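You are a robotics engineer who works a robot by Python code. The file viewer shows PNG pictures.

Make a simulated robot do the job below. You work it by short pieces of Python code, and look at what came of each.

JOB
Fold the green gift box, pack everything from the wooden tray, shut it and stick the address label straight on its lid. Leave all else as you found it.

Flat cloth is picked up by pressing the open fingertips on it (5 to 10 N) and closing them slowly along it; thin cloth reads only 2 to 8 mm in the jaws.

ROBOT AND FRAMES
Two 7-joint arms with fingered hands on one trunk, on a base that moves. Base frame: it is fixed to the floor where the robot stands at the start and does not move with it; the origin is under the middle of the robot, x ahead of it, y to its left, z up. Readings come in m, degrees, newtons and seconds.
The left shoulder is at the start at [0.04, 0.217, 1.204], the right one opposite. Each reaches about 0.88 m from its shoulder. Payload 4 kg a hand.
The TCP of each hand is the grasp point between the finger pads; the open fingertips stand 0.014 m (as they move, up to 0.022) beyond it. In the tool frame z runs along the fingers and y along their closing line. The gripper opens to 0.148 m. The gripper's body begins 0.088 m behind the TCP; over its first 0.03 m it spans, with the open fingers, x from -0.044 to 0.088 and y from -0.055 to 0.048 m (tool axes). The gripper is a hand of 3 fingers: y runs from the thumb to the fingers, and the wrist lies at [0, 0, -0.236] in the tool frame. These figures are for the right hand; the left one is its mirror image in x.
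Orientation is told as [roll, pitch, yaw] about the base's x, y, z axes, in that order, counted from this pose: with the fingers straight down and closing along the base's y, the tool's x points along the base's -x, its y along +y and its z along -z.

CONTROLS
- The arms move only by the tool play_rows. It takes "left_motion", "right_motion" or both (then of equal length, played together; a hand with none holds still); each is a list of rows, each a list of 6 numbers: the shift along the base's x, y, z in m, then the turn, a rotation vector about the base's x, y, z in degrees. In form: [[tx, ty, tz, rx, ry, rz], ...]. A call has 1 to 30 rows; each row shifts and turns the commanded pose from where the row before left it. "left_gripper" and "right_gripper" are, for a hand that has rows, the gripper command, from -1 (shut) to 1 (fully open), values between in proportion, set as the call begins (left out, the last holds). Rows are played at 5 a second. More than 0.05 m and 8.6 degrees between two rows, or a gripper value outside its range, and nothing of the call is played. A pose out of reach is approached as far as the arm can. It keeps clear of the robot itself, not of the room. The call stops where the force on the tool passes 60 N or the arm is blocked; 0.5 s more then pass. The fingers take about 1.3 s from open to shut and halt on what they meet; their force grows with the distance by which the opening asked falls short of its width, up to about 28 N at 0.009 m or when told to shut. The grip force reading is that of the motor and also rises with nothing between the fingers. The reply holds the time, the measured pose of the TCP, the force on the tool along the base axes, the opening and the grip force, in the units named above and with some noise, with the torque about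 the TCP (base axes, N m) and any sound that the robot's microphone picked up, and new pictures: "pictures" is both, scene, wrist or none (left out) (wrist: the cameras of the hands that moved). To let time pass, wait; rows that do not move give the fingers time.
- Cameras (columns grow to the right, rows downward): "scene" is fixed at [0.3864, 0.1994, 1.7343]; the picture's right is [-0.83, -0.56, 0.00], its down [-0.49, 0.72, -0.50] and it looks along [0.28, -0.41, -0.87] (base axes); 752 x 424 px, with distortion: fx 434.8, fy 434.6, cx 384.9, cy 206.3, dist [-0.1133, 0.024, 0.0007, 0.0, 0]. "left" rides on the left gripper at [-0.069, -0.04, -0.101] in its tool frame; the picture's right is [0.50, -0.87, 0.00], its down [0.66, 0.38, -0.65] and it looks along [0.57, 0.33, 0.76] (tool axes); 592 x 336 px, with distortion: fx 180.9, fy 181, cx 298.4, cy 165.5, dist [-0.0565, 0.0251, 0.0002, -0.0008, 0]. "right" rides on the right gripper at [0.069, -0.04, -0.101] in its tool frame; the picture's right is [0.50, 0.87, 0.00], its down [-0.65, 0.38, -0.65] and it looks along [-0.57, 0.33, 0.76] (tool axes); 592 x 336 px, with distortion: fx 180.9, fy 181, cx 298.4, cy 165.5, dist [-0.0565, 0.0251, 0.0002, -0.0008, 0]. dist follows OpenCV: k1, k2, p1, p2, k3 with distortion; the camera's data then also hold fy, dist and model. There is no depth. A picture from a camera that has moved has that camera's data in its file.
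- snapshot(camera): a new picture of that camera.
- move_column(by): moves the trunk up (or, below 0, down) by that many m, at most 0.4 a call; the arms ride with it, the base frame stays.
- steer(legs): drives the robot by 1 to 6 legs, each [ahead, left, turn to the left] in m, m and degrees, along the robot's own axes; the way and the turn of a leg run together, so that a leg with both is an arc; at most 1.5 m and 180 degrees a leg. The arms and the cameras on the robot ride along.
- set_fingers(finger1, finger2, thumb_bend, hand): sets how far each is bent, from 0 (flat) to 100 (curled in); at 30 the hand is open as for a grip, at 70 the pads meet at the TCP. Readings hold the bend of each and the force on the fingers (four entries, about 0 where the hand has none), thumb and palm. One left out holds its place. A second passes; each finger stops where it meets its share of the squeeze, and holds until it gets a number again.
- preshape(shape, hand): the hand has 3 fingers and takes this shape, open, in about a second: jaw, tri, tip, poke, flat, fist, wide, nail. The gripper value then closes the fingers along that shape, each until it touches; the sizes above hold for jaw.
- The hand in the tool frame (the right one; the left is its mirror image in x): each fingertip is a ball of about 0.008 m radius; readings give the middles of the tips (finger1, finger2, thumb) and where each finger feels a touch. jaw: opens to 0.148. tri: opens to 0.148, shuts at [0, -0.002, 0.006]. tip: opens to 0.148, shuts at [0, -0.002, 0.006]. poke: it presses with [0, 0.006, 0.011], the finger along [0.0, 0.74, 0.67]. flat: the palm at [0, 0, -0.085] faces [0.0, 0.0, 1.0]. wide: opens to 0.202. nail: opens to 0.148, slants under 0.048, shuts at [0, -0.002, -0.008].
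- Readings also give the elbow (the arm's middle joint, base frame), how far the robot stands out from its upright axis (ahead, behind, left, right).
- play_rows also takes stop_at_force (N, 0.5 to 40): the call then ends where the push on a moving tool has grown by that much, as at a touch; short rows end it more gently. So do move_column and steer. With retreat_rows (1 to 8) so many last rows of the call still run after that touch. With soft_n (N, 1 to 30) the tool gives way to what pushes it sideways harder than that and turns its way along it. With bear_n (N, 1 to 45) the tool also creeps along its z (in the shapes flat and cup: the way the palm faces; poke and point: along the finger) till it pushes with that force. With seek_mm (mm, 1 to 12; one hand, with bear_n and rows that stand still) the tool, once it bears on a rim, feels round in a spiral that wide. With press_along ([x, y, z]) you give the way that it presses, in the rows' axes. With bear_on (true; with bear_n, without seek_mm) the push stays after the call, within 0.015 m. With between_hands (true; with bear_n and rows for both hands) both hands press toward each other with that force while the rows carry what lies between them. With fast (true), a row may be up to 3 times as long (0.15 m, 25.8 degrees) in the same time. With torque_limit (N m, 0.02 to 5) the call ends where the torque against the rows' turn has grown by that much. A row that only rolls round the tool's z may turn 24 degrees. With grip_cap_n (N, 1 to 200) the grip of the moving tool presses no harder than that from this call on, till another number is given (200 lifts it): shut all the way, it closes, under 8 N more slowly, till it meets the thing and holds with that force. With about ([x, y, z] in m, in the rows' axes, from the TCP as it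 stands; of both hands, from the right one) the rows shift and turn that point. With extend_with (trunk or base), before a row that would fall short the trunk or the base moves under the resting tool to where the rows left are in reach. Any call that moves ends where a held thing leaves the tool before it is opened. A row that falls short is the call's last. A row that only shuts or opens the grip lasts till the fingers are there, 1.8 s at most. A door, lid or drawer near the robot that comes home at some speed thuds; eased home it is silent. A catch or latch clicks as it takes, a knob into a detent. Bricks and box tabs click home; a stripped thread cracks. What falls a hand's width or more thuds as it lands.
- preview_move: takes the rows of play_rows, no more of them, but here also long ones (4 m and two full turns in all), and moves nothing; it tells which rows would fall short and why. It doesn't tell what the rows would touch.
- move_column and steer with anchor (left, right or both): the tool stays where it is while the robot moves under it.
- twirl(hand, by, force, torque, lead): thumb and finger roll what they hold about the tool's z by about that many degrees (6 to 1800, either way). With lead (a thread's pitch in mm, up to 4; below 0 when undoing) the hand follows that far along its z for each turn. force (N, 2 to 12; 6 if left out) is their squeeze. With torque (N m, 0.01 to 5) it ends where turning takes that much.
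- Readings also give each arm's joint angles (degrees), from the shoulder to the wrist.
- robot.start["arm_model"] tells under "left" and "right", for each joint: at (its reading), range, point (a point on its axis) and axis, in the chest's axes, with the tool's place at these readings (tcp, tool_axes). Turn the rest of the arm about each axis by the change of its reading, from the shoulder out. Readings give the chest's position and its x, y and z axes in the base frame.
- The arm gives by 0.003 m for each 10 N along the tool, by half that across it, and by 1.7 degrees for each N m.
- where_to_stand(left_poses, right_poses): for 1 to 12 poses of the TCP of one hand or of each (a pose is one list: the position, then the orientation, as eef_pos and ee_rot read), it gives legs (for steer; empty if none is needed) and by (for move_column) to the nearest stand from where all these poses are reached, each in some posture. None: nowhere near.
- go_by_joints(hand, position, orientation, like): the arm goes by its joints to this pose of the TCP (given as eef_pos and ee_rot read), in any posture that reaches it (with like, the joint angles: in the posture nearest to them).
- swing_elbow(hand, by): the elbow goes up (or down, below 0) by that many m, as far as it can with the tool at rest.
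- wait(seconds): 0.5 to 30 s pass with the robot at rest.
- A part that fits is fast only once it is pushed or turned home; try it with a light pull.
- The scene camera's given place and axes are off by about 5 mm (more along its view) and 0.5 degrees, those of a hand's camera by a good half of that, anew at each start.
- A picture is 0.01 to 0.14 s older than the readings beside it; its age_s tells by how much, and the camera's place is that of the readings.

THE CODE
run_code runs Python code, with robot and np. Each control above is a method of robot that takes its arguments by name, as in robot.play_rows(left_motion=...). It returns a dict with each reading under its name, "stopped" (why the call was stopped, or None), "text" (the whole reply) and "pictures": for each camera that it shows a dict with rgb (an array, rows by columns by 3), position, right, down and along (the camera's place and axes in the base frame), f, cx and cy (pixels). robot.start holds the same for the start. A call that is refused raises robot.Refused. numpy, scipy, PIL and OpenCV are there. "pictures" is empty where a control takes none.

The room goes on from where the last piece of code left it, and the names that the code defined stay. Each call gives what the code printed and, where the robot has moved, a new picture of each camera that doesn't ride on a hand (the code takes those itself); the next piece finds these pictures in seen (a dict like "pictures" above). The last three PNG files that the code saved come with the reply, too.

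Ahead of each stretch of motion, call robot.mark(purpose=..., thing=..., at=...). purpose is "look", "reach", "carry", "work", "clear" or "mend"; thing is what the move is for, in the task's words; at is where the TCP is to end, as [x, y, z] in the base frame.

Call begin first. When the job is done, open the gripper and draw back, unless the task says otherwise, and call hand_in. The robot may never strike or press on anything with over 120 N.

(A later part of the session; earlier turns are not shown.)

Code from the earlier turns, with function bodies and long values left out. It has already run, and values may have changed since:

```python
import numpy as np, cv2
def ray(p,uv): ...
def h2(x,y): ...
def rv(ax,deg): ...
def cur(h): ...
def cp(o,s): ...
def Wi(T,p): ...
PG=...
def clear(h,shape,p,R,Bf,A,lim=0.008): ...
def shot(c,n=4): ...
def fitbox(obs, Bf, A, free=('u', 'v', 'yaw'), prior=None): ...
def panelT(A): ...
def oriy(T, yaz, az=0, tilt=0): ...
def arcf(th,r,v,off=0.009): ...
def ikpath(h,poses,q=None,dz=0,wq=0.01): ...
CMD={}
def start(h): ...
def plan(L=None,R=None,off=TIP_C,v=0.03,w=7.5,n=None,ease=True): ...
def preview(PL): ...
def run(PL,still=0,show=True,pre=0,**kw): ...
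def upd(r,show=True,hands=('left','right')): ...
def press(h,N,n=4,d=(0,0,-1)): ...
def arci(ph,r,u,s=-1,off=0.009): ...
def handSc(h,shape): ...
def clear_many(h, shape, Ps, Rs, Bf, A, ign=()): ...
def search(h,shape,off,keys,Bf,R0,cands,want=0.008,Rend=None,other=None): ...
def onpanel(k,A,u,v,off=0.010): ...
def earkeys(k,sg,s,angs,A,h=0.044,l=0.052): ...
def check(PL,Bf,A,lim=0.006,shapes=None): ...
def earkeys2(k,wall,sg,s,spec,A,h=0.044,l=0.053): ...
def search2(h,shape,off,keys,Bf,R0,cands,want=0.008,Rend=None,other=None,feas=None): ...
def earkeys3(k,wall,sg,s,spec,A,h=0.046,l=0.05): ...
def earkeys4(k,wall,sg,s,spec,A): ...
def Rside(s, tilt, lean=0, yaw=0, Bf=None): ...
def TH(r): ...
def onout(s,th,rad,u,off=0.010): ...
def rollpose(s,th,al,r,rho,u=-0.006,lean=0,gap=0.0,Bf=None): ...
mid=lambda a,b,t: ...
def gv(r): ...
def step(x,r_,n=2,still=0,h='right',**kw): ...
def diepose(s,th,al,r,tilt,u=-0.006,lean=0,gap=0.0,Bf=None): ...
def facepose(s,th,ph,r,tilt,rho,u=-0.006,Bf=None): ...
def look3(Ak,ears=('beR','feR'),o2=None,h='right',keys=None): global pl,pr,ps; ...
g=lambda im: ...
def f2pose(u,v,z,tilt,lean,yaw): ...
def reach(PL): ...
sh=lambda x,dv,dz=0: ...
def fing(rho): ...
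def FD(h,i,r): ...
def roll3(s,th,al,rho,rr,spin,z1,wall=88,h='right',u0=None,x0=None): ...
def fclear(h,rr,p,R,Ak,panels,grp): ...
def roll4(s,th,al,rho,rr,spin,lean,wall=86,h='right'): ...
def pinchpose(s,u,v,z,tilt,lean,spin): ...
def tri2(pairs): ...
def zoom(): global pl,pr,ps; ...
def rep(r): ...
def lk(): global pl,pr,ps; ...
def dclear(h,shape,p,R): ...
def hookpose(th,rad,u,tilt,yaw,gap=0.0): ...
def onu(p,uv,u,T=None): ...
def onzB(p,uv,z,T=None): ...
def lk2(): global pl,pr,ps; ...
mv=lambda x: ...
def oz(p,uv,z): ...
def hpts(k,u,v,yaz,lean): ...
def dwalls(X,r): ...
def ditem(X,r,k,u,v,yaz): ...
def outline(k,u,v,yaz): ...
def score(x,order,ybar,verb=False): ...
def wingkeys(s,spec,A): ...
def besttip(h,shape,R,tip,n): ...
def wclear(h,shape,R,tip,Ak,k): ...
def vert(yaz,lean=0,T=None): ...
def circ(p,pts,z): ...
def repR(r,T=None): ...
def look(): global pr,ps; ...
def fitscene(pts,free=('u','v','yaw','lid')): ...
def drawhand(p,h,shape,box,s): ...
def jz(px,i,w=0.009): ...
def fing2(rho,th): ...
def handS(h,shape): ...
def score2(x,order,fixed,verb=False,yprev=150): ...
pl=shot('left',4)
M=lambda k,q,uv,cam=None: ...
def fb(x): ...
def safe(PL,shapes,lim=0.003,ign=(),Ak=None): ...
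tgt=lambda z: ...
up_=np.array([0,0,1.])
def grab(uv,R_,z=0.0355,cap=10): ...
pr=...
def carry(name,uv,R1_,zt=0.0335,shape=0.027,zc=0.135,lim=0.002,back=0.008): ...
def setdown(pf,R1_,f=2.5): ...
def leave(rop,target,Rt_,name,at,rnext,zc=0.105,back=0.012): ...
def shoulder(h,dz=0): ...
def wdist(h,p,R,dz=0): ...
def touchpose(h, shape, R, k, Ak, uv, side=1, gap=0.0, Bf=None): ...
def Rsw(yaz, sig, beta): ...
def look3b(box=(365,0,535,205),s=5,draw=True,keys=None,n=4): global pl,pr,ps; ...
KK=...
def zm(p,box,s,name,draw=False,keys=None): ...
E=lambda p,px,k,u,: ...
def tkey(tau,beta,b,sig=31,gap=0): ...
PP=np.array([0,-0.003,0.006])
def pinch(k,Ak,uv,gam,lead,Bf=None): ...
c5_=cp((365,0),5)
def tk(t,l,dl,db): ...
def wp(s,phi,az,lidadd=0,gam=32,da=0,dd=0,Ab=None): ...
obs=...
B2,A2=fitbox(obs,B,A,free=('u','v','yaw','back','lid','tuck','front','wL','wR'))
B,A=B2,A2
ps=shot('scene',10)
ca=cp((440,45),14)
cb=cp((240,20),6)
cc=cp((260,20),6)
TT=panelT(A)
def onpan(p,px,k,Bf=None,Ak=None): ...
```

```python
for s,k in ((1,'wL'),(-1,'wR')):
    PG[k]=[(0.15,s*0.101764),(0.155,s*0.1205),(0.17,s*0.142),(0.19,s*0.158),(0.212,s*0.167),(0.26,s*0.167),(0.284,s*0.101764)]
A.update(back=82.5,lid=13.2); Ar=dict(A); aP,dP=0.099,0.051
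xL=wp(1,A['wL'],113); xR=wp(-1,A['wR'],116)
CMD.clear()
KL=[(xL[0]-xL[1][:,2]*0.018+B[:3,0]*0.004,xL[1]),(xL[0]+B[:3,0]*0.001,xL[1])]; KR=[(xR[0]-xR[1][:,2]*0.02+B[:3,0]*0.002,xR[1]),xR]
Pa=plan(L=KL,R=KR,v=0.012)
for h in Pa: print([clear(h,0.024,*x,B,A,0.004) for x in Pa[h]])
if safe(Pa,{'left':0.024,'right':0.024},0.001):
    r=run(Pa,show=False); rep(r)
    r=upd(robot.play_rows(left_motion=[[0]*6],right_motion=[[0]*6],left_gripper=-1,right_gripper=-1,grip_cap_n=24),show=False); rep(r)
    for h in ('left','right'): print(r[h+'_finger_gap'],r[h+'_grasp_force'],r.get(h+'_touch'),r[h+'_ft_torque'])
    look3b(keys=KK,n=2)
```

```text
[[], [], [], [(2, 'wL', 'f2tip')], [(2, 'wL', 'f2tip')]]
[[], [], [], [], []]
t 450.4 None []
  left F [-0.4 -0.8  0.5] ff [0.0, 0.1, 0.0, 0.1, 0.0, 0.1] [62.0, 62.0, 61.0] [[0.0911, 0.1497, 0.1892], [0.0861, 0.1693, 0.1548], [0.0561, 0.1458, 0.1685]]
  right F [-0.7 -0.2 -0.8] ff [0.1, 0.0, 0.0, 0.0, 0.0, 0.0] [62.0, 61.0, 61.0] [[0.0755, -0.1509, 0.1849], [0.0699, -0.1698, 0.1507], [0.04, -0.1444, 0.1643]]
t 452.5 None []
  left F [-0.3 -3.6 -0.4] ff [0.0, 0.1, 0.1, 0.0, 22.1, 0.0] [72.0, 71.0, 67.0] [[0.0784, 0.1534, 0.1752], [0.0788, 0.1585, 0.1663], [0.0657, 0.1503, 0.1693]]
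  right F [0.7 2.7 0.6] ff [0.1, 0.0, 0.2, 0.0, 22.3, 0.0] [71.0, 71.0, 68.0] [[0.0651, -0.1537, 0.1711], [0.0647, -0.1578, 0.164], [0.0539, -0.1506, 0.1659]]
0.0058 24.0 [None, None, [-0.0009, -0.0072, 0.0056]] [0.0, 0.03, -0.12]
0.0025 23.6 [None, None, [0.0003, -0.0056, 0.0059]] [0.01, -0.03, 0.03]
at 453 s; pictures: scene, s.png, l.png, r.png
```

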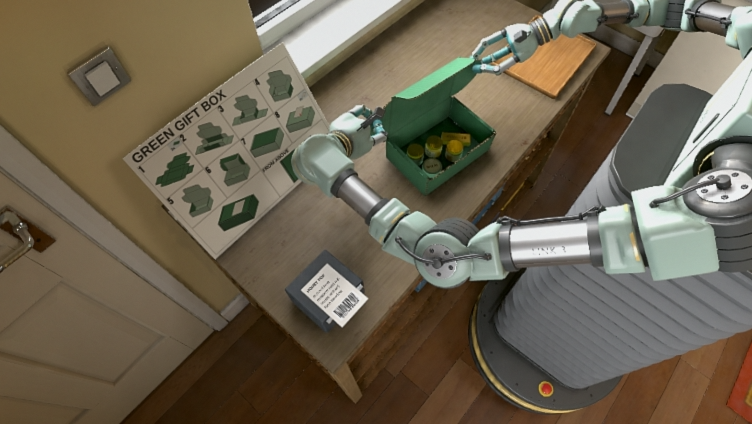

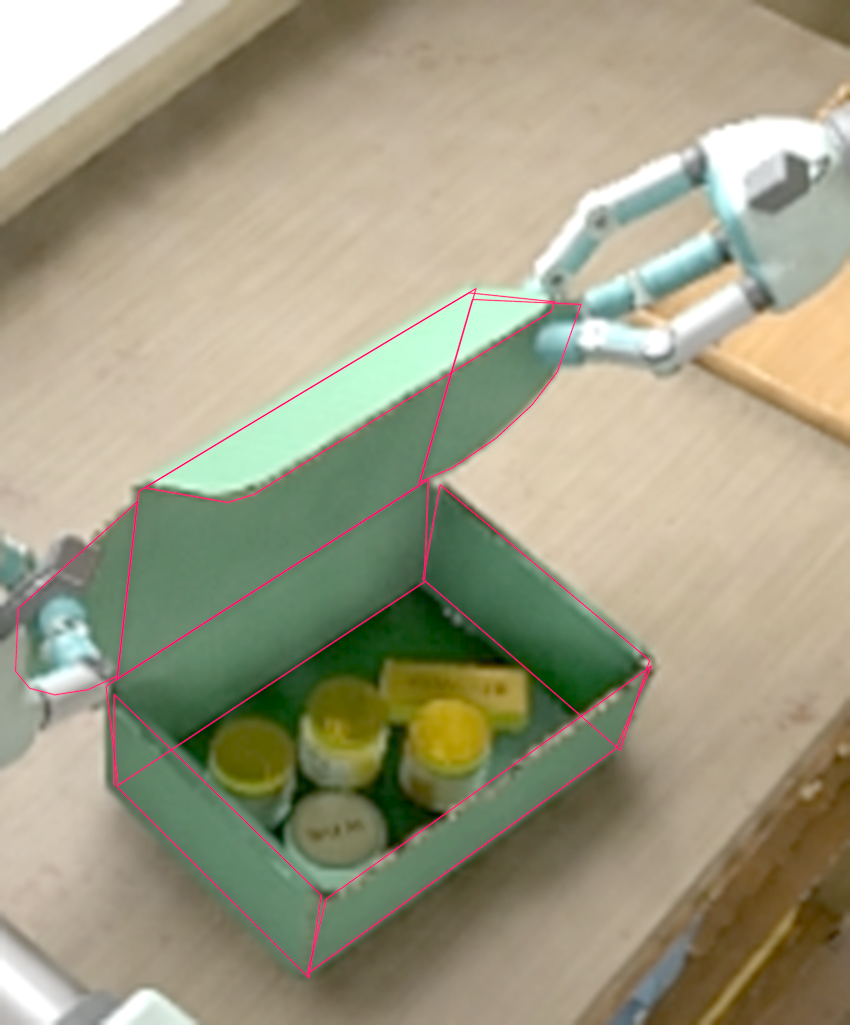

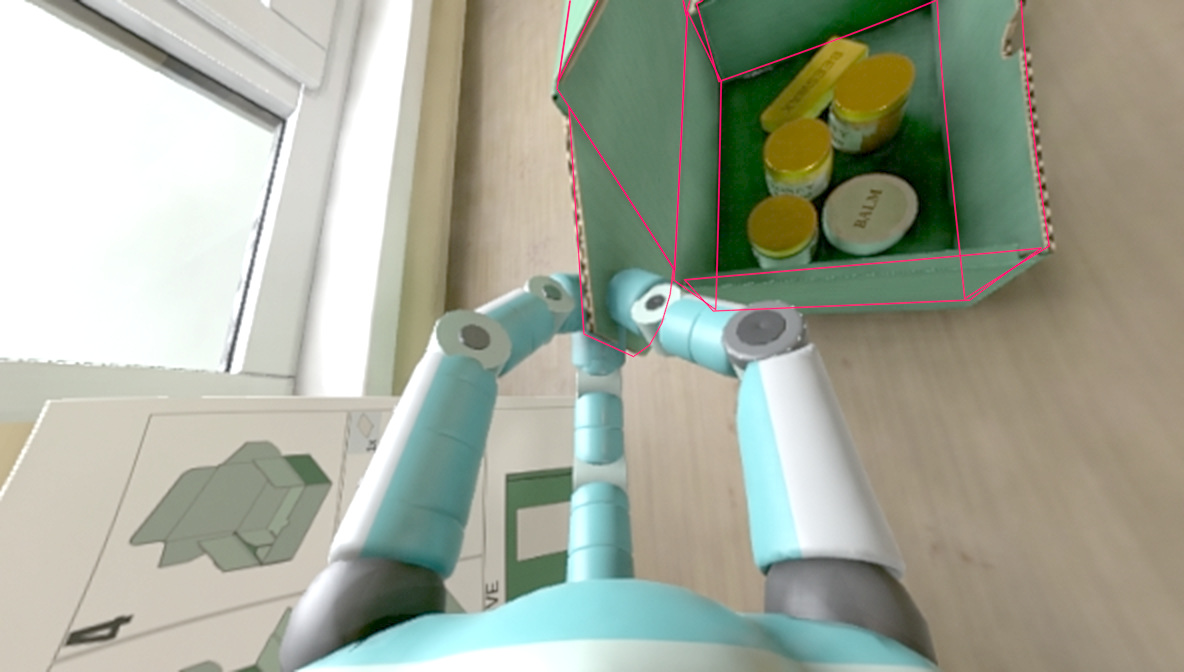

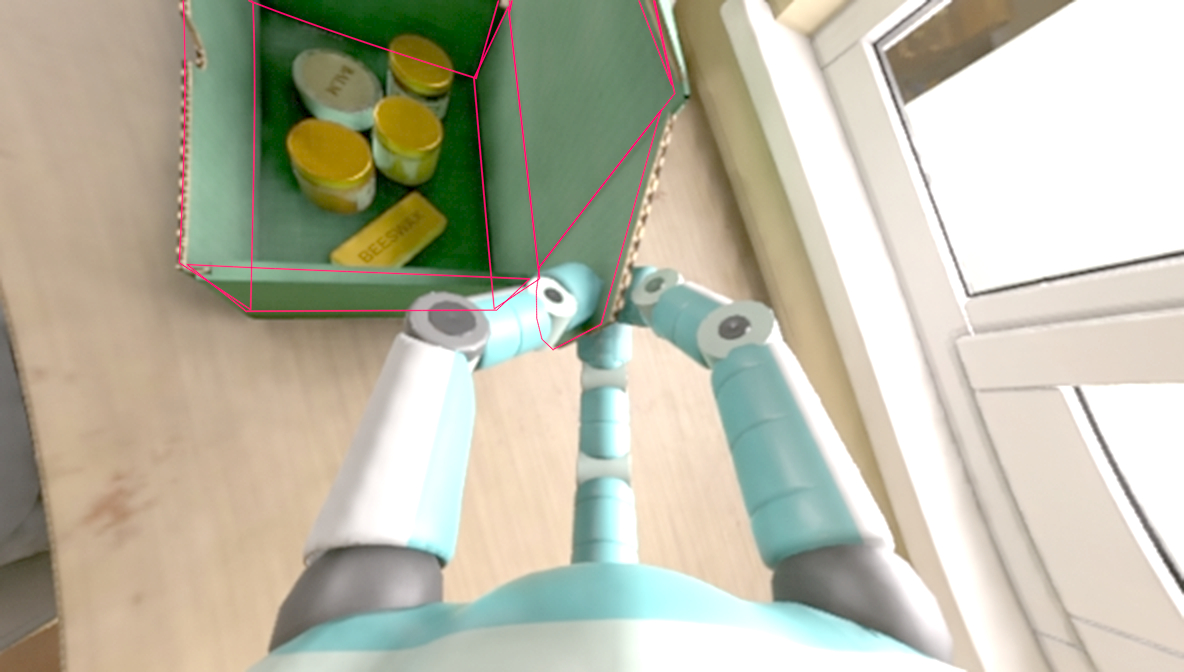

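```python
KL=[wp(1,p,az,dd=dd,da=-0.0005) for p,az,dd in [(12,123,-0.0005),(28,135,-0.0012),(48,142,-0.0015)]]
KR=[wp(-1,p,az,dd=dd,da=-0.0005) for p,az,dd in [(23,122,-0.0005),(33,131,-0.0012),(48,139,-0.0015)]]
CMD.clear(); Pa=plan(L=KL,R=KR,v=0.007,w=4.5)
if reach(Pa):
    robot.mark(purpose='work',thing='lid wings of the green gift box',at=list(map(float,wp(-1,94,140)[0])))
    r=run(Pa,show=False); rep(r)
    for h in ('left','right'): print(r[h+'_finger_gap'],r[h+'_ft_torque'],r[h+'_joint angles'])
    A=dict(Ar,wL=46,wR=46); look3b(keys=KK,n=2)
```

```text
t 455.1 None []
  left F [0.3 3.  0. ] ff [0.0, 0.1, 0.0, 0.0, 19.6, 0.0] [72.0, 71.0, 67.0] [[0.0394, 0.1433, 0.1712], [0.0376, 0.1467, 0.1619], [0.0311, 0.1351, 0.1654]]
  right F [ 0.3 -2.6 -1. ] ff [0.0, 0.1, 0.1, 0.1, 20.7, 0.1] [71.0, 71.0, 68.0] [[0.0416, -0.141, 0.1679], [0.0386, -0.1442, 0.1596], [0.032, -0.1325, 0.1639]]
0.0059 [0.02, -0.02, 0.02] [26.0, 37.5, -23.8, 97.5, 86.1, -55.8, 71.5]
0.0023 [-0.05, 0.02, -0.03] [26.2, 34.8, -45.4, 120.6, 30.7, -64.1, 138.0]
at 455 s; pictures: scene, s.png, l.png, r.png
```

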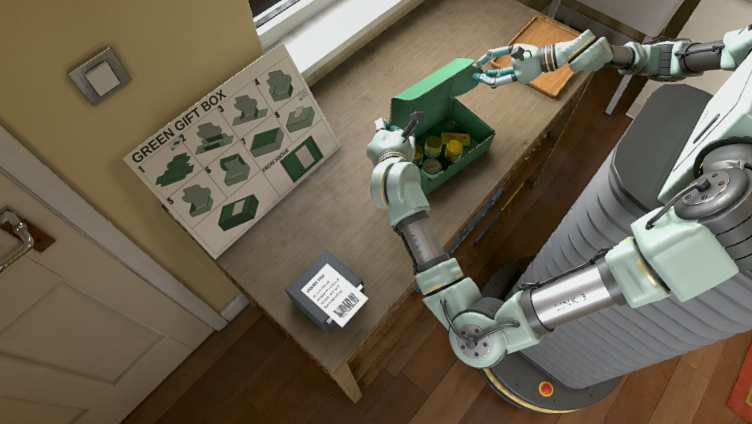

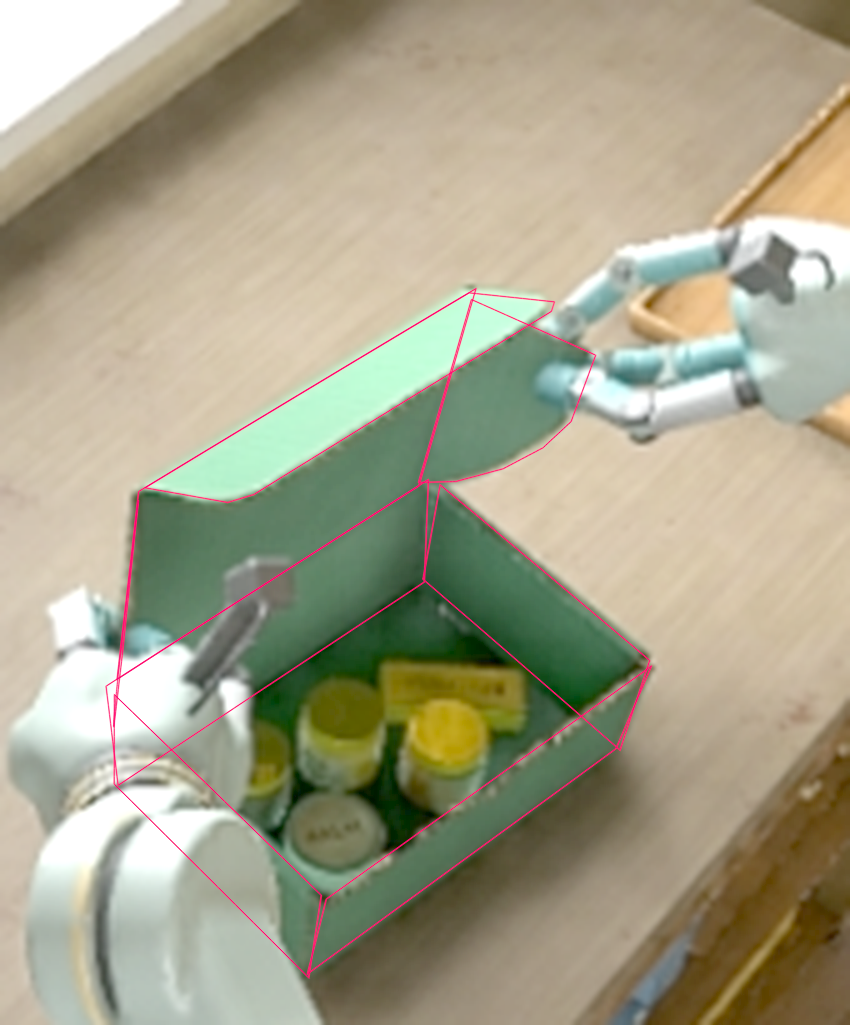

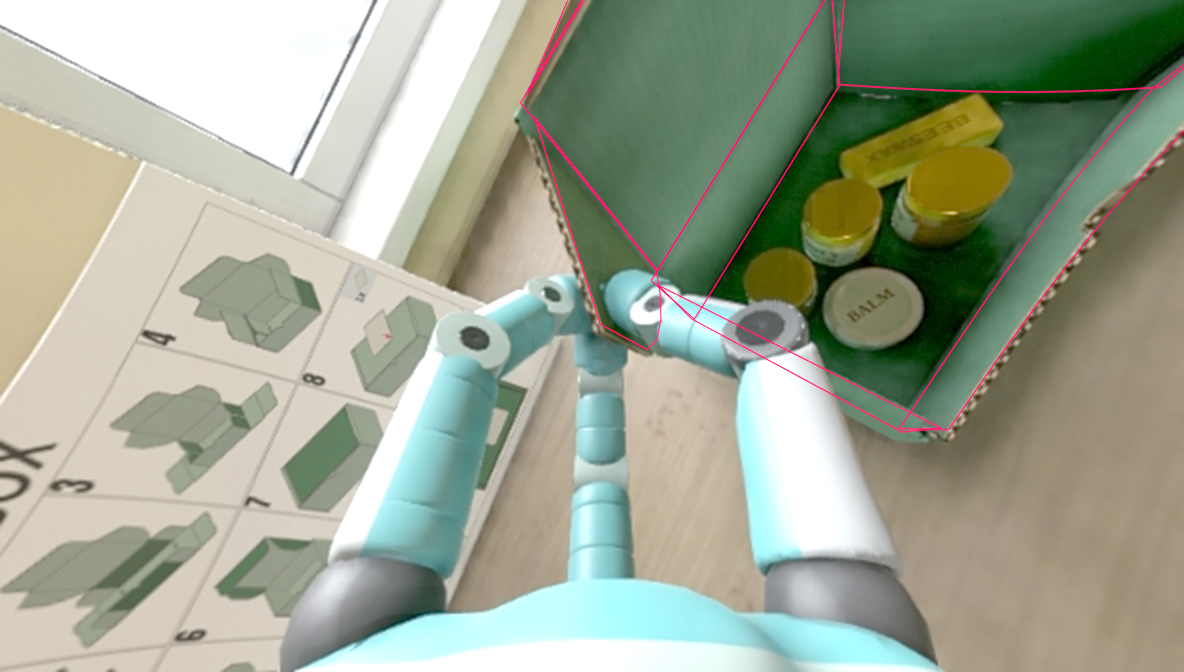

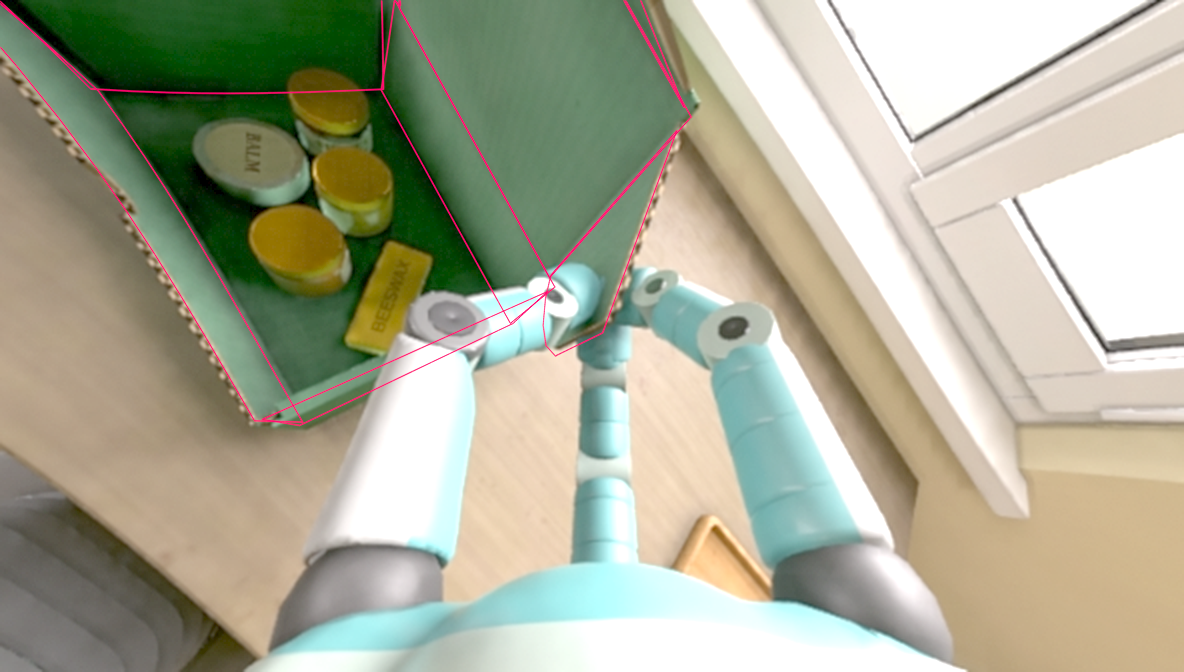

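```python
def wlow(s,phi,az,la,f,da=0,dd=0,Ab=None):
    x=wp(s,phi,az,la,da=da,dd=dd,Ab=Ab); x0=wp(s,phi,az,0,Ab=Ab); R_=rv(B[:3,1],-la*f)@x0[1]
    return x[0]+x[1]@PP-R_@PP,R_
for az in (140,146):
  for f in (0,0.15,0.3):
    for la in (25,46):
        x=wlow(-1,94,az,la,f); Ak=dict(Ar,wL=92,wR=92,lid=Ar['lid']+la)
        print(az,f,la,Wi(B,x[0]).round(3),[c for c in clear('right',0.01,*x,B,Ak,0.010) if not (c[1][0]=='w' and c[2][-1] in 'p3')],ikpath('right',[wp(-1,94,az),x])[-1][0])
KL=[wp(1,p,az,dd=dd,da=-0.001) for p,az,dd in [(65,144,-0.001),(81,145,-0.0005),(97,146,0)]]
KR=[wp(-1,p,az,dd=dd,da=-0.001) for p,az,dd in [(65,142,-0.001),(81,143,-0.0005),(97,144,0)]]
CMD['left']=Pa['left'][-1]; CMD['right']=Pa['right'][-1]
Pa=plan(L=KL,R=KR,v=0.007,w=4.5)
if reach(Pa):
    r=run(Pa,show=False,left_gripper=-1,right_gripper=-1,grip_cap_n=10); rep(r)
    for h in ('left','right'): print(r[h+'_finger_gap'],r[h+'_ft_torque'],r[h+'_joint angles'])
    A=dict(Ar,wL=93,wR=93); look3b(keys=KK,n=2)
```

```text
140 0 25 [-0.013 -0.104  0.133] [(2, 'wR', 'th2'), (7, 'wR', 'f12')] [21, 30, -51, 121, 18, -65, 144]
140 0 46 [-0.028 -0.104  0.096] [(2, 'oR', 'f23'), (2, 'sR', 'f23'), (4, 'iR', 'f2tip'), (4, 'oR', 'f2tip'), (4, 'sR', 'f2tip'), (4, 'wR', 'th2'), (6, 'iR', 'f23'), (6, 'wR', 'f12'), (9, 'feR', 'f23'), (10, 'feR', 'f2tip')] [18, 30, -54, 117, 10, -59, 146]
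140 0.15 25 [-0.013 -0.104  0.133] [(2, 'wR', 'th2'), (8, 'wR', 'f12')] [20, 30, -52, 120, 11, -62, 144]
140 0.15 46 [-0.028 -0.104  0.095] [(2, 'oR', 'f23'), (2, 'sR', 'f23'), (4, 'iR', 'f2tip'), (4, 'oR', 'f2tip'), (4, 'sR', 'f2tip'), (4, 'wR', 'th2'), (6, 'iR', 'f23'), (6, 'wR', 'f12'), (8, 'feR', 'f23')] [16, 30, -55, 116, -4, -53, 148]
140 0.3 25 [-0.013 -0.104  0.133] [(2, 'wR', 'th2'), (8, 'wR', 'f12')] [19, 30, -53, 119, 4, -58, 145]
140 0.3 46 [-0.029 -0.104  0.095] [(2, 'oR', 'f23'), (2, 'sR', 'f23'), (3, 'wR', 'th2'), (4, 'sR', 'f2tip'), (5, 'iR', 'f2tip'), (5, 'oR', 'f2tip'), (6, 'iR', 'f23'), (6, 'wR', 'f12'), (9, 'feR', 'f23')] [12, 29, -54, 113, -17, -47, 149]
146 0 25 [-0.014 -0.104  0.133] [(3, 'wR', 'th2'), (8, 'wR', 'f12')] [21, 27, -52, 121, 13, -72, 152]
146 0 46 [-0.029 -0.104  0.096] [(2, 'oR', 'f23'), (2, 'sR', 'f23'), (3, 'sR', 'f2tip'), (4, 'iR', 'f2tip'), (4, 'oR', 'f2tip'), (5, 'wR', 'th2'), (6, 'iR', 'f23'), (7, 'wR', 'f12'), (8, 'feR', 'f23'), (9, 'feR', 'f2tip')] [17, 27, -55, 118, 5, -66, 154]
146 0.15 25 [-0.014 -0.104  0.133] [(3, 'wR', 'th2'), (9, 'wR', 'f12')] [19, 27, -53, 121, 6, -68, 152]
146 0.15 46 [-0.029 -0.104  0.095] [(2, 'oR', 'f23'), (2, 'sR', 'f23'), (4, 'iR', 'f2tip'), (4, 'oR', 'f2tip'), (4, 'sR', 'f2tip'), (4, 'wR', 'th2'), (5, 'iR', 'f23'), (7, 'wR', 'f12'), (8, 'feR', 'f23'), (10, 'feR', 'f2tip')] [15, 27, -56, 116, -9, -60, 156]
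146 0.3 25 [-0.014 -0.104  0.133] [(3, 'wR', 'th2'), (9, 'wR', 'f12')] [18, 27, -54, 120, -1, -65, 152]
146 0.3 46 [-0.029 -0.104  0.095] [(1, 'oR', 'f23'), (1, 'sR', 'f23'), (4, 'iR', 'f2tip'), (4, 'oR', 'f2tip'), (4, 'sR', 'f2tip'), (4, 'wR', 'th2'), (5, 'iR', 'f23'), (7, 'wR', 'f12'), (8, 'feR', 'f23')] [12, 26, -56, 113, -23, -54, 158]
t 457.2 None []
  left F [-0.5  6.6  2.9] ff [21.6, 0.0, 0.1, 0.1, 12.8, 0.0] [72.0, 70.0, 68.0] [[0.0271, 0.1108, 0.1696], [0.0229, 0.1095, 0.1597], [0.0186, 0.0935, 0.1649]]
  right F [-0.2 -9.4  2.1] ff [20.7, 19.0, 0.1, 0.0, 14.5, 0.1] [71.0, 70.0, 69.0] [[0.0276, -0.1086, 0.1696], [0.0226, -0.1079, 0.1594], [0.0178, -0.0922, 0.1646]]
0.0042 [0.12, -0.08, 0.31] [21.9, 33.9, -23.5, 106.8, 69.8, -57.0, 87.4]
0.0026 [-0.22, 0.01, -0.37] [23.7, 24.7, -45.6, 121.6, 22.8, -76.2, 144.3]
at 457 s; pictures: scene, s.png, l.png, r.png
```

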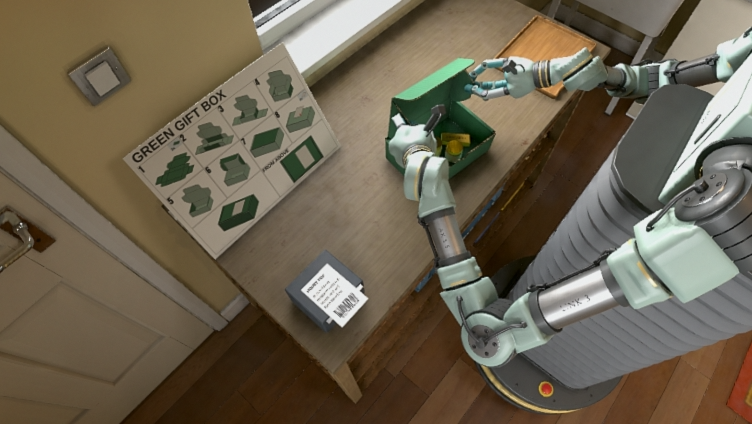

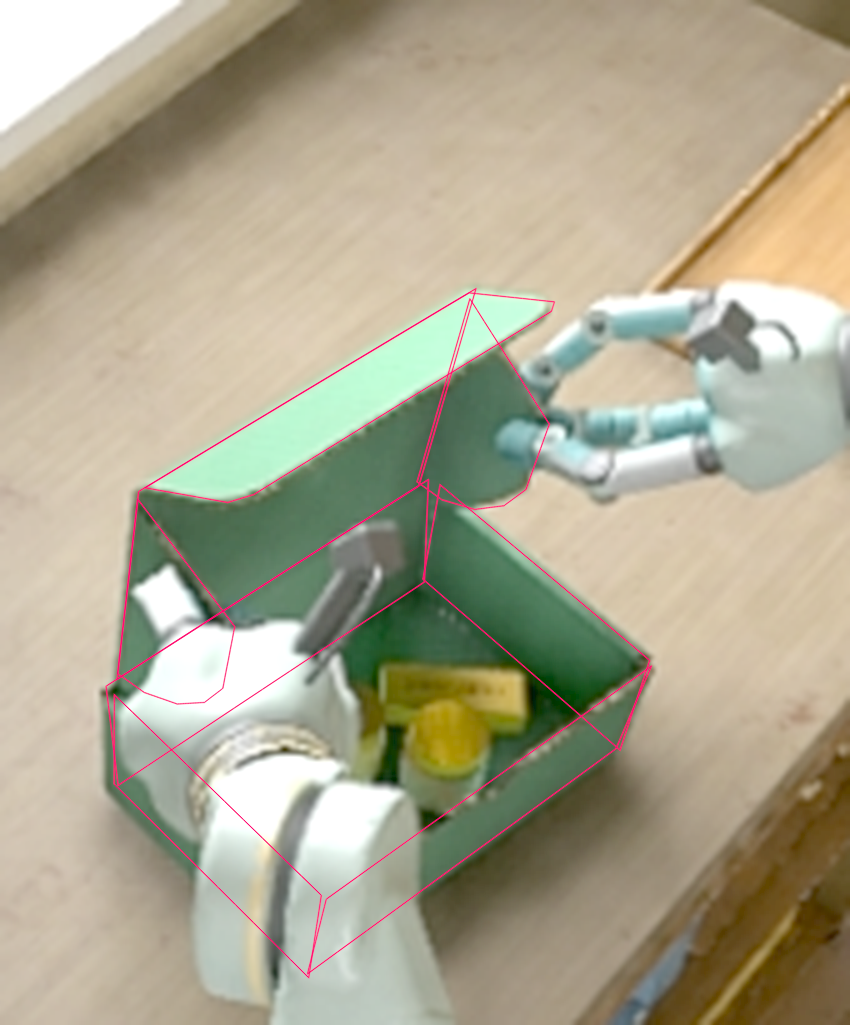

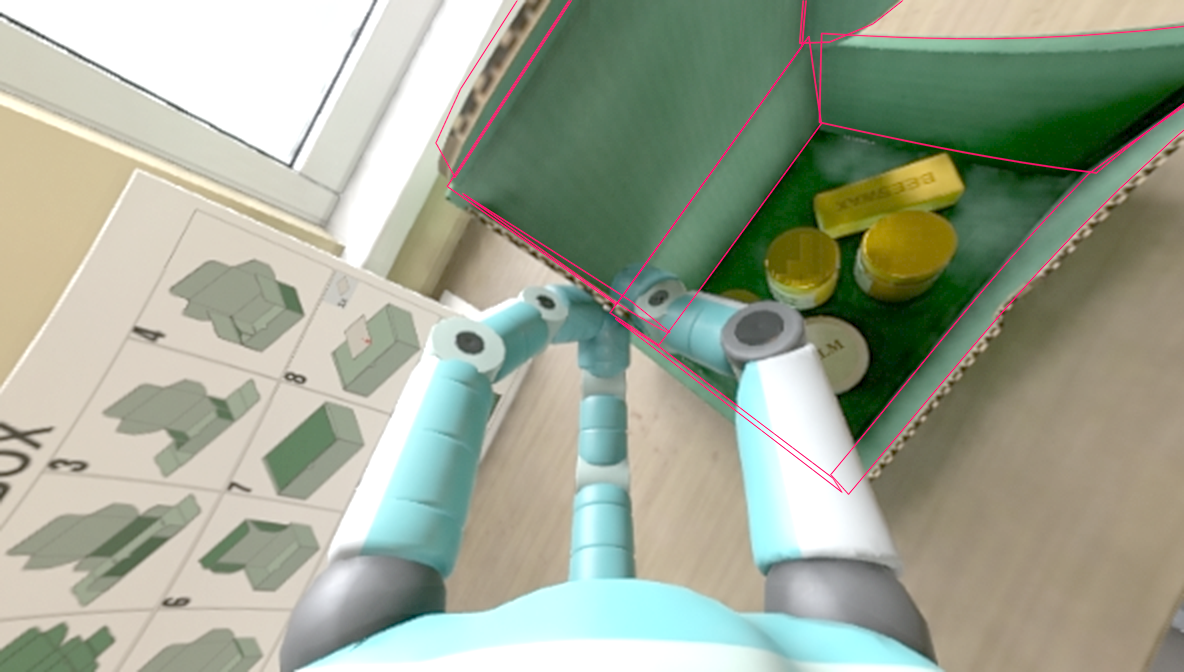

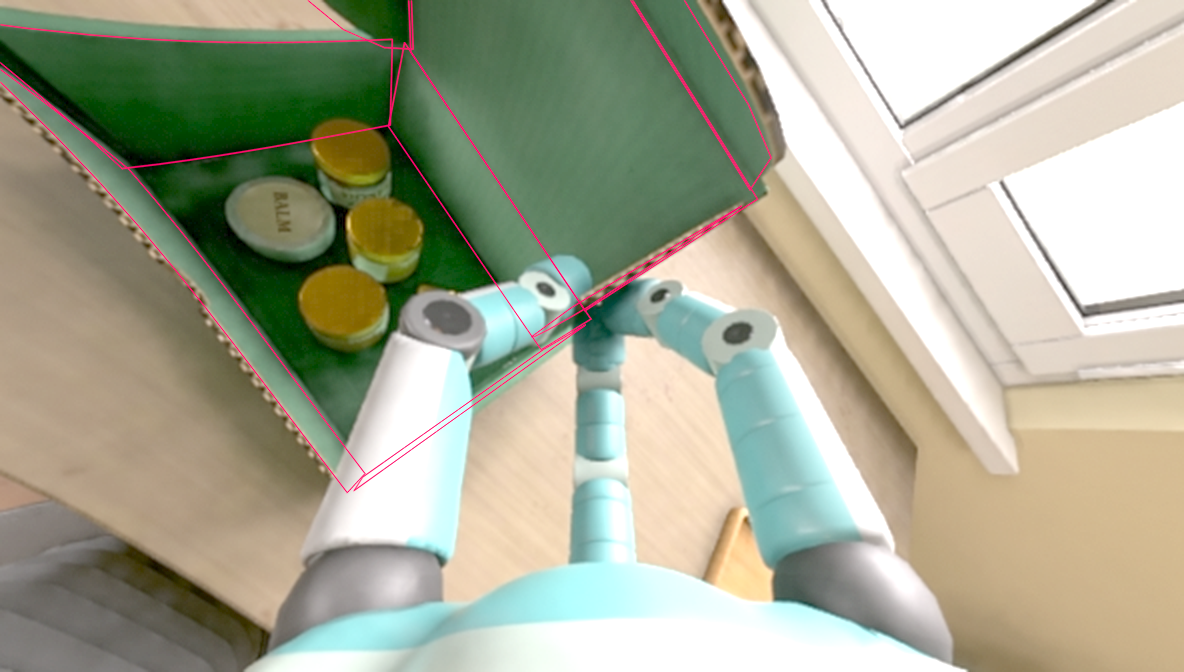

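```python
KL=[wlow(1,p,az,la,0.1,da=-0.001) for p,az,la in [(97.5,150,3),(97.5,153,10),(97.5,153,22)]]
KR=[wlow(-1,p,az,la,0.1,da=-0.001) for p,az,la in [(96,149,3),(95.5,152,10),(95.5,152,22)]]
Pa=plan(L=KL,R=KR,v=0.007,w=4)
if reach(Pa):
    robot.mark(purpose='work',thing='lid of the green gift box',at=list(map(float,wlow(-1,95,152,43,0.1)[0])))
    r=run(Pa,show=False); rep(r)
    for h in ('left','right'): print(r[h+'_finger_gap'],r[h+'_ft_torque'],r[h+'_joint angles'])
    A=dict(Ar,wL=93,wR=93,lid=Ar['lid']+21); look3b(keys=KK,n=2)
```

```text
t 459.3 None []
  left F [-1.6  5.7  3.8] ff [20.7, 0.0, 0.0, 0.0, 10.8, 0.1] [71.0, 70.0, 68.0] [[-0.0061, 0.1056, 0.1428], [-0.0094, 0.1055, 0.133], [-0.0124, 0.0882, 0.1383]]
  right F [ 1.8 -5.9  1.8] ff [19.5, 0.0, 0.0, 0.0, 11.5, 0.0] [71.0, 70.0, 68.0] [[-0.0015, -0.1075, 0.1416], [-0.007, -0.1064, 0.132], [-0.0102, -0.0906, 0.1356]]
0.0045 [-0.02, -0.12, 0.24] [10.8, 30.2, -19.2, 112.6, 55.5, -52.1, 91.5]
0.0038 [-0.08, -0.14, -0.24] [12.6, 17.8, -43.9, 122.0, 5.1, -75.3, 146.5]
at 459 s; pictures: scene, s.png, l.png, r.png
```

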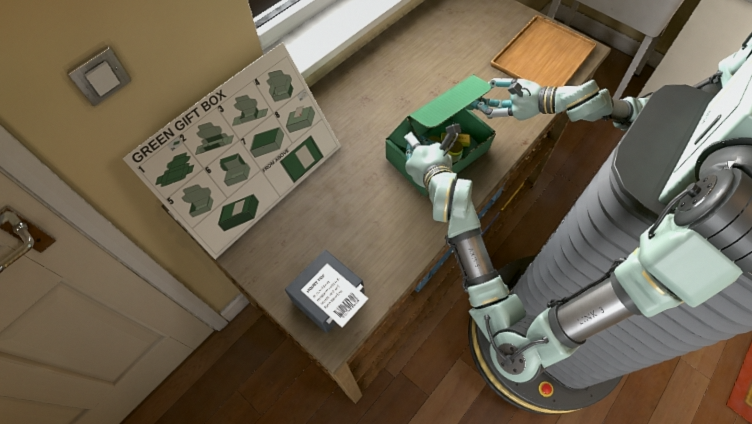

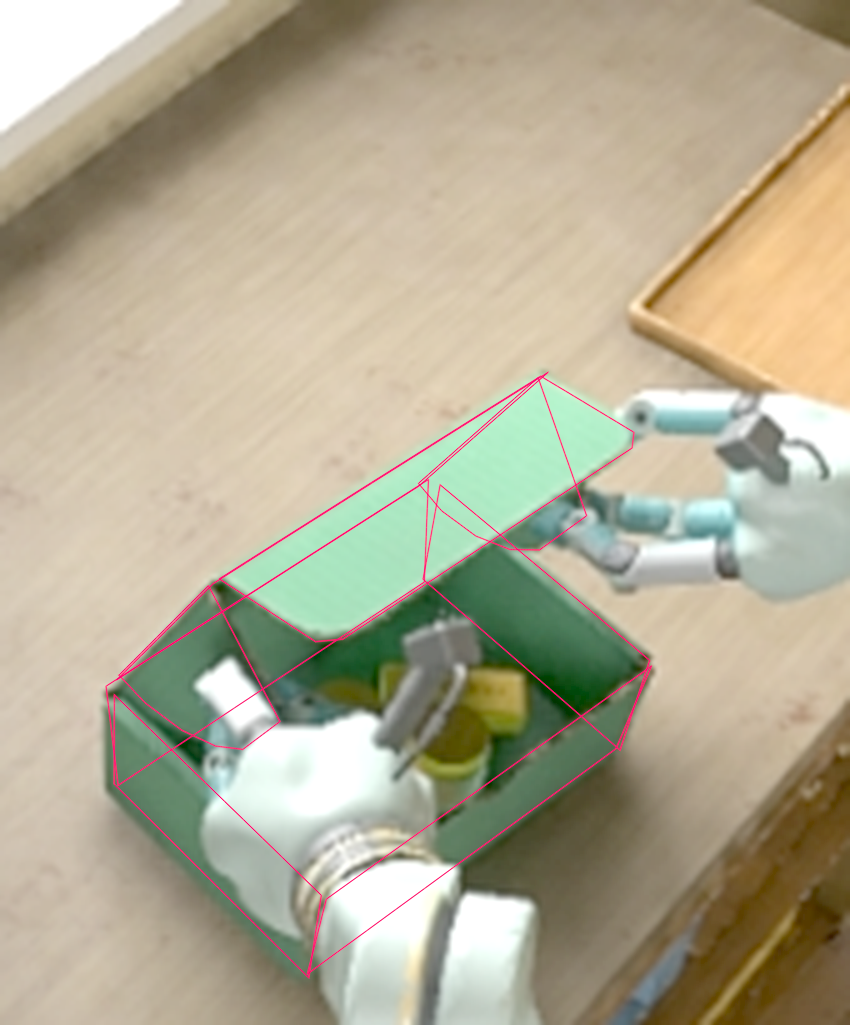

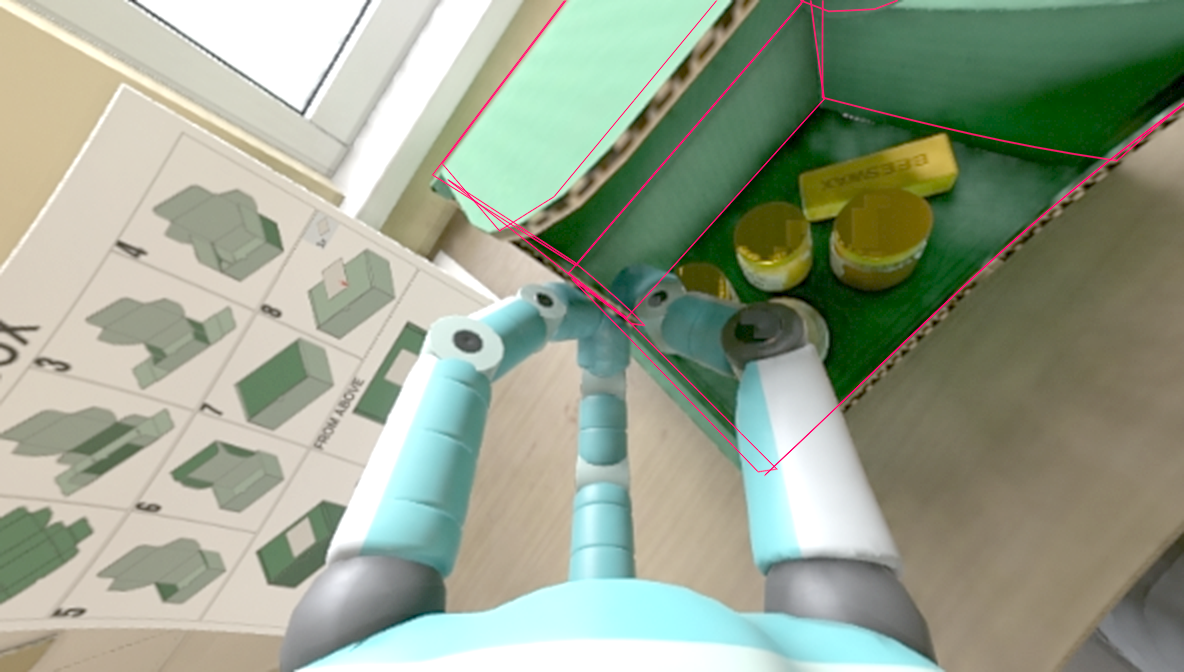

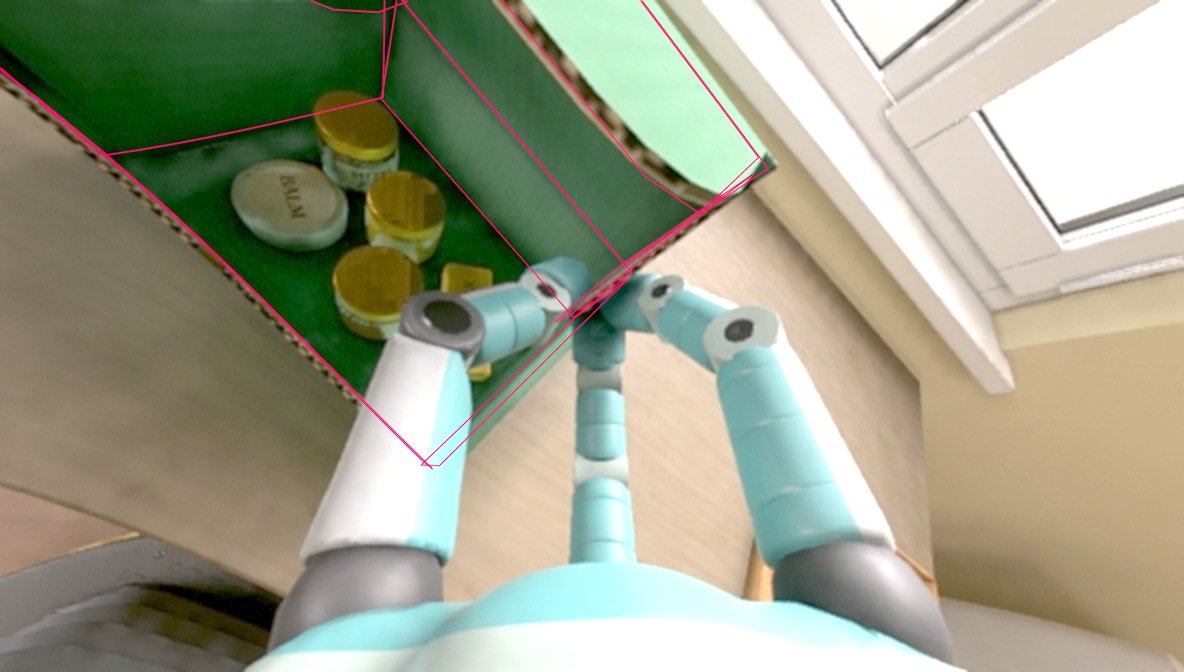

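```python
KL=[wlow(1,p,az,la,0.12,da=0) for p,az,la in [(97,153,33),(96,153,45.5)]]
KR=[wlow(-1,p,az,la,0.12,da=0) for p,az,la in [(95.5,152,33),(95,152,45.5)]]
Pa=plan(L=KL,R=KR,v=0.008,w=4)
if reach(Pa):
    r=run(Pa,show=False); rep(r)
    for h in ('left','right'): print(r[h+'_finger_gap'],r[h+'_ft_torque'],r[h+'_joint angles'])
    A=dict(Ar,wL=93,wR=93,lid=Ar['lid']+44); look3b(keys=KK,n=2,box=(375,50,525,205),s=6)
```

```text
t 461.1 None []
  left F [-1.2  2.8  2.4] ff [18.8, 0.0, 0.0, 0.0, 10.8, 0.1] [71.0, 71.0, 68.0] [[-0.0231, 0.1076, 0.1008], [-0.0275, 0.1063, 0.0901], [-0.03, 0.0905, 0.0955]]
  right F [-0.9 -5.   1.2] ff [19.3, 0.1, 0.1, 0.0, 12.2, 0.1] [71.0, 71.0, 68.0] [[-0.022, -0.1073, 0.1014], [-0.0267, -0.1066, 0.0921], [-0.0302, -0.0904, 0.0948]]
0.0047 [-0.04, -0.09, 0.23] [4.7, 30.6, -20.1, 108.5, 54.4, -38.1, 79.6]
0.0044 [-0.06, -0.11, -0.26] [7.3, 18.5, -46.9, 116.9, -9.5, -64.3, 149.1]
at 461 s; pictures: scene, s.png, l.png, r.png
```

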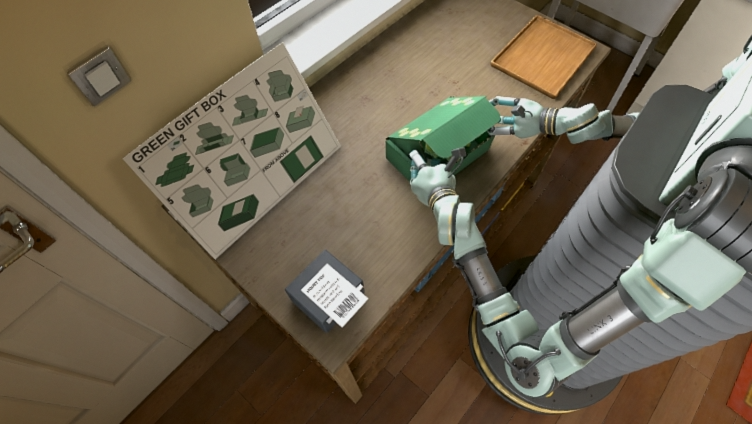

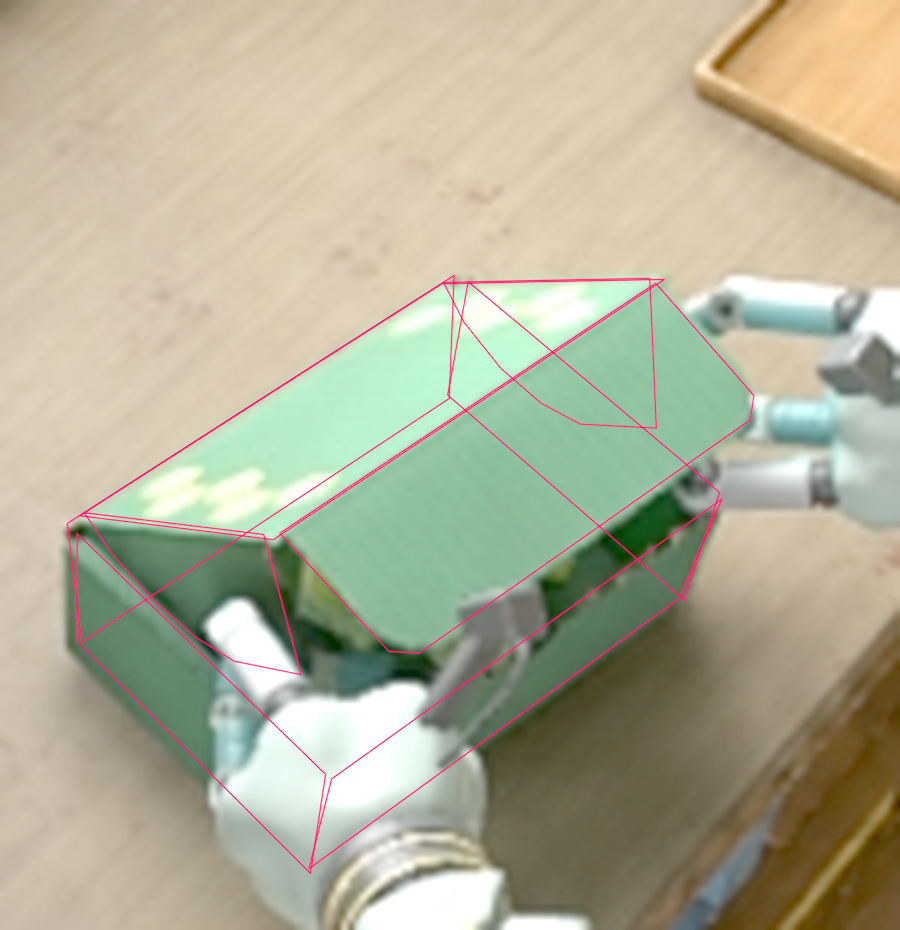

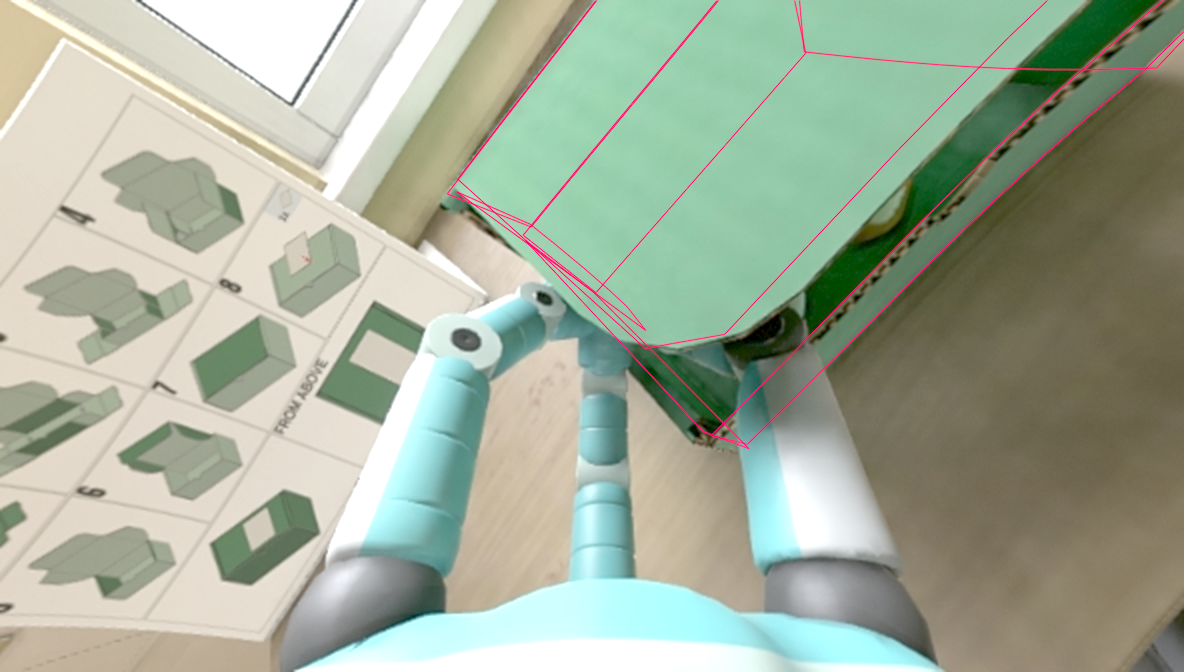

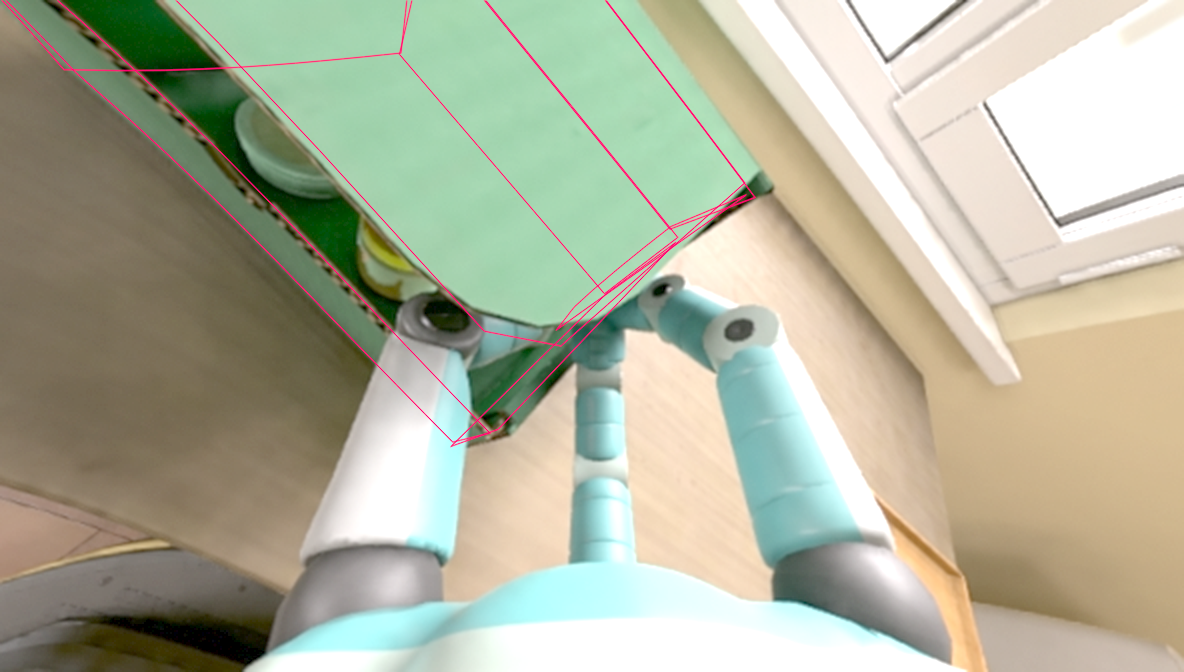

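```python
KL=[(cur('left')[0]+up_*0.007+B[:3,1]*0.003-B[:3,0]*0.002,cur('left')[1])]; KR=[(cur('right')[0]+up_*0.007-B[:3,1]*0.003-B[:3,0]*0.002,cur('right')[1])]
Pa=plan(L=KL,R=KR,v=0.003)
robot.mark(purpose='clear',thing='lid wings of the green gift box',at=list(map(float,KR[0][0])))
r=run(Pa,show=False,left_gripper=float(gv(0.018)),right_gripper=float(gv(0.018)),still=1); rep(r)
A=dict(Ar,wL=88,wR=88,lid=Ar['lid']+36); look3b(keys=KK,n=3,box=(375,50,525,205),s=6)
```

```text
t 463.2 None []
  left F [-1.   0.4  0.5] ff [0.1, 0.0, 0.0, 0.0, 0.0, 0.1] [65.0, 65.0, 64.0] [[-0.0185, 0.1091, 0.1163], [-0.0275, 0.1153, 0.0894], [-0.035, 0.0887, 0.1012]]
  right F [-0.3  0.  -0.1] ff [0.0, 0.0, 0.0, 0.1, 0.0, 0.0] [64.0, 65.0, 64.0] [[-0.0204, -0.1107, 0.1217], [-0.0291, -0.1172, 0.0916], [-0.0373, -0.0886, 0.1033]]
at 463 s; pictures: scene, s.png, l.png, r.png
```

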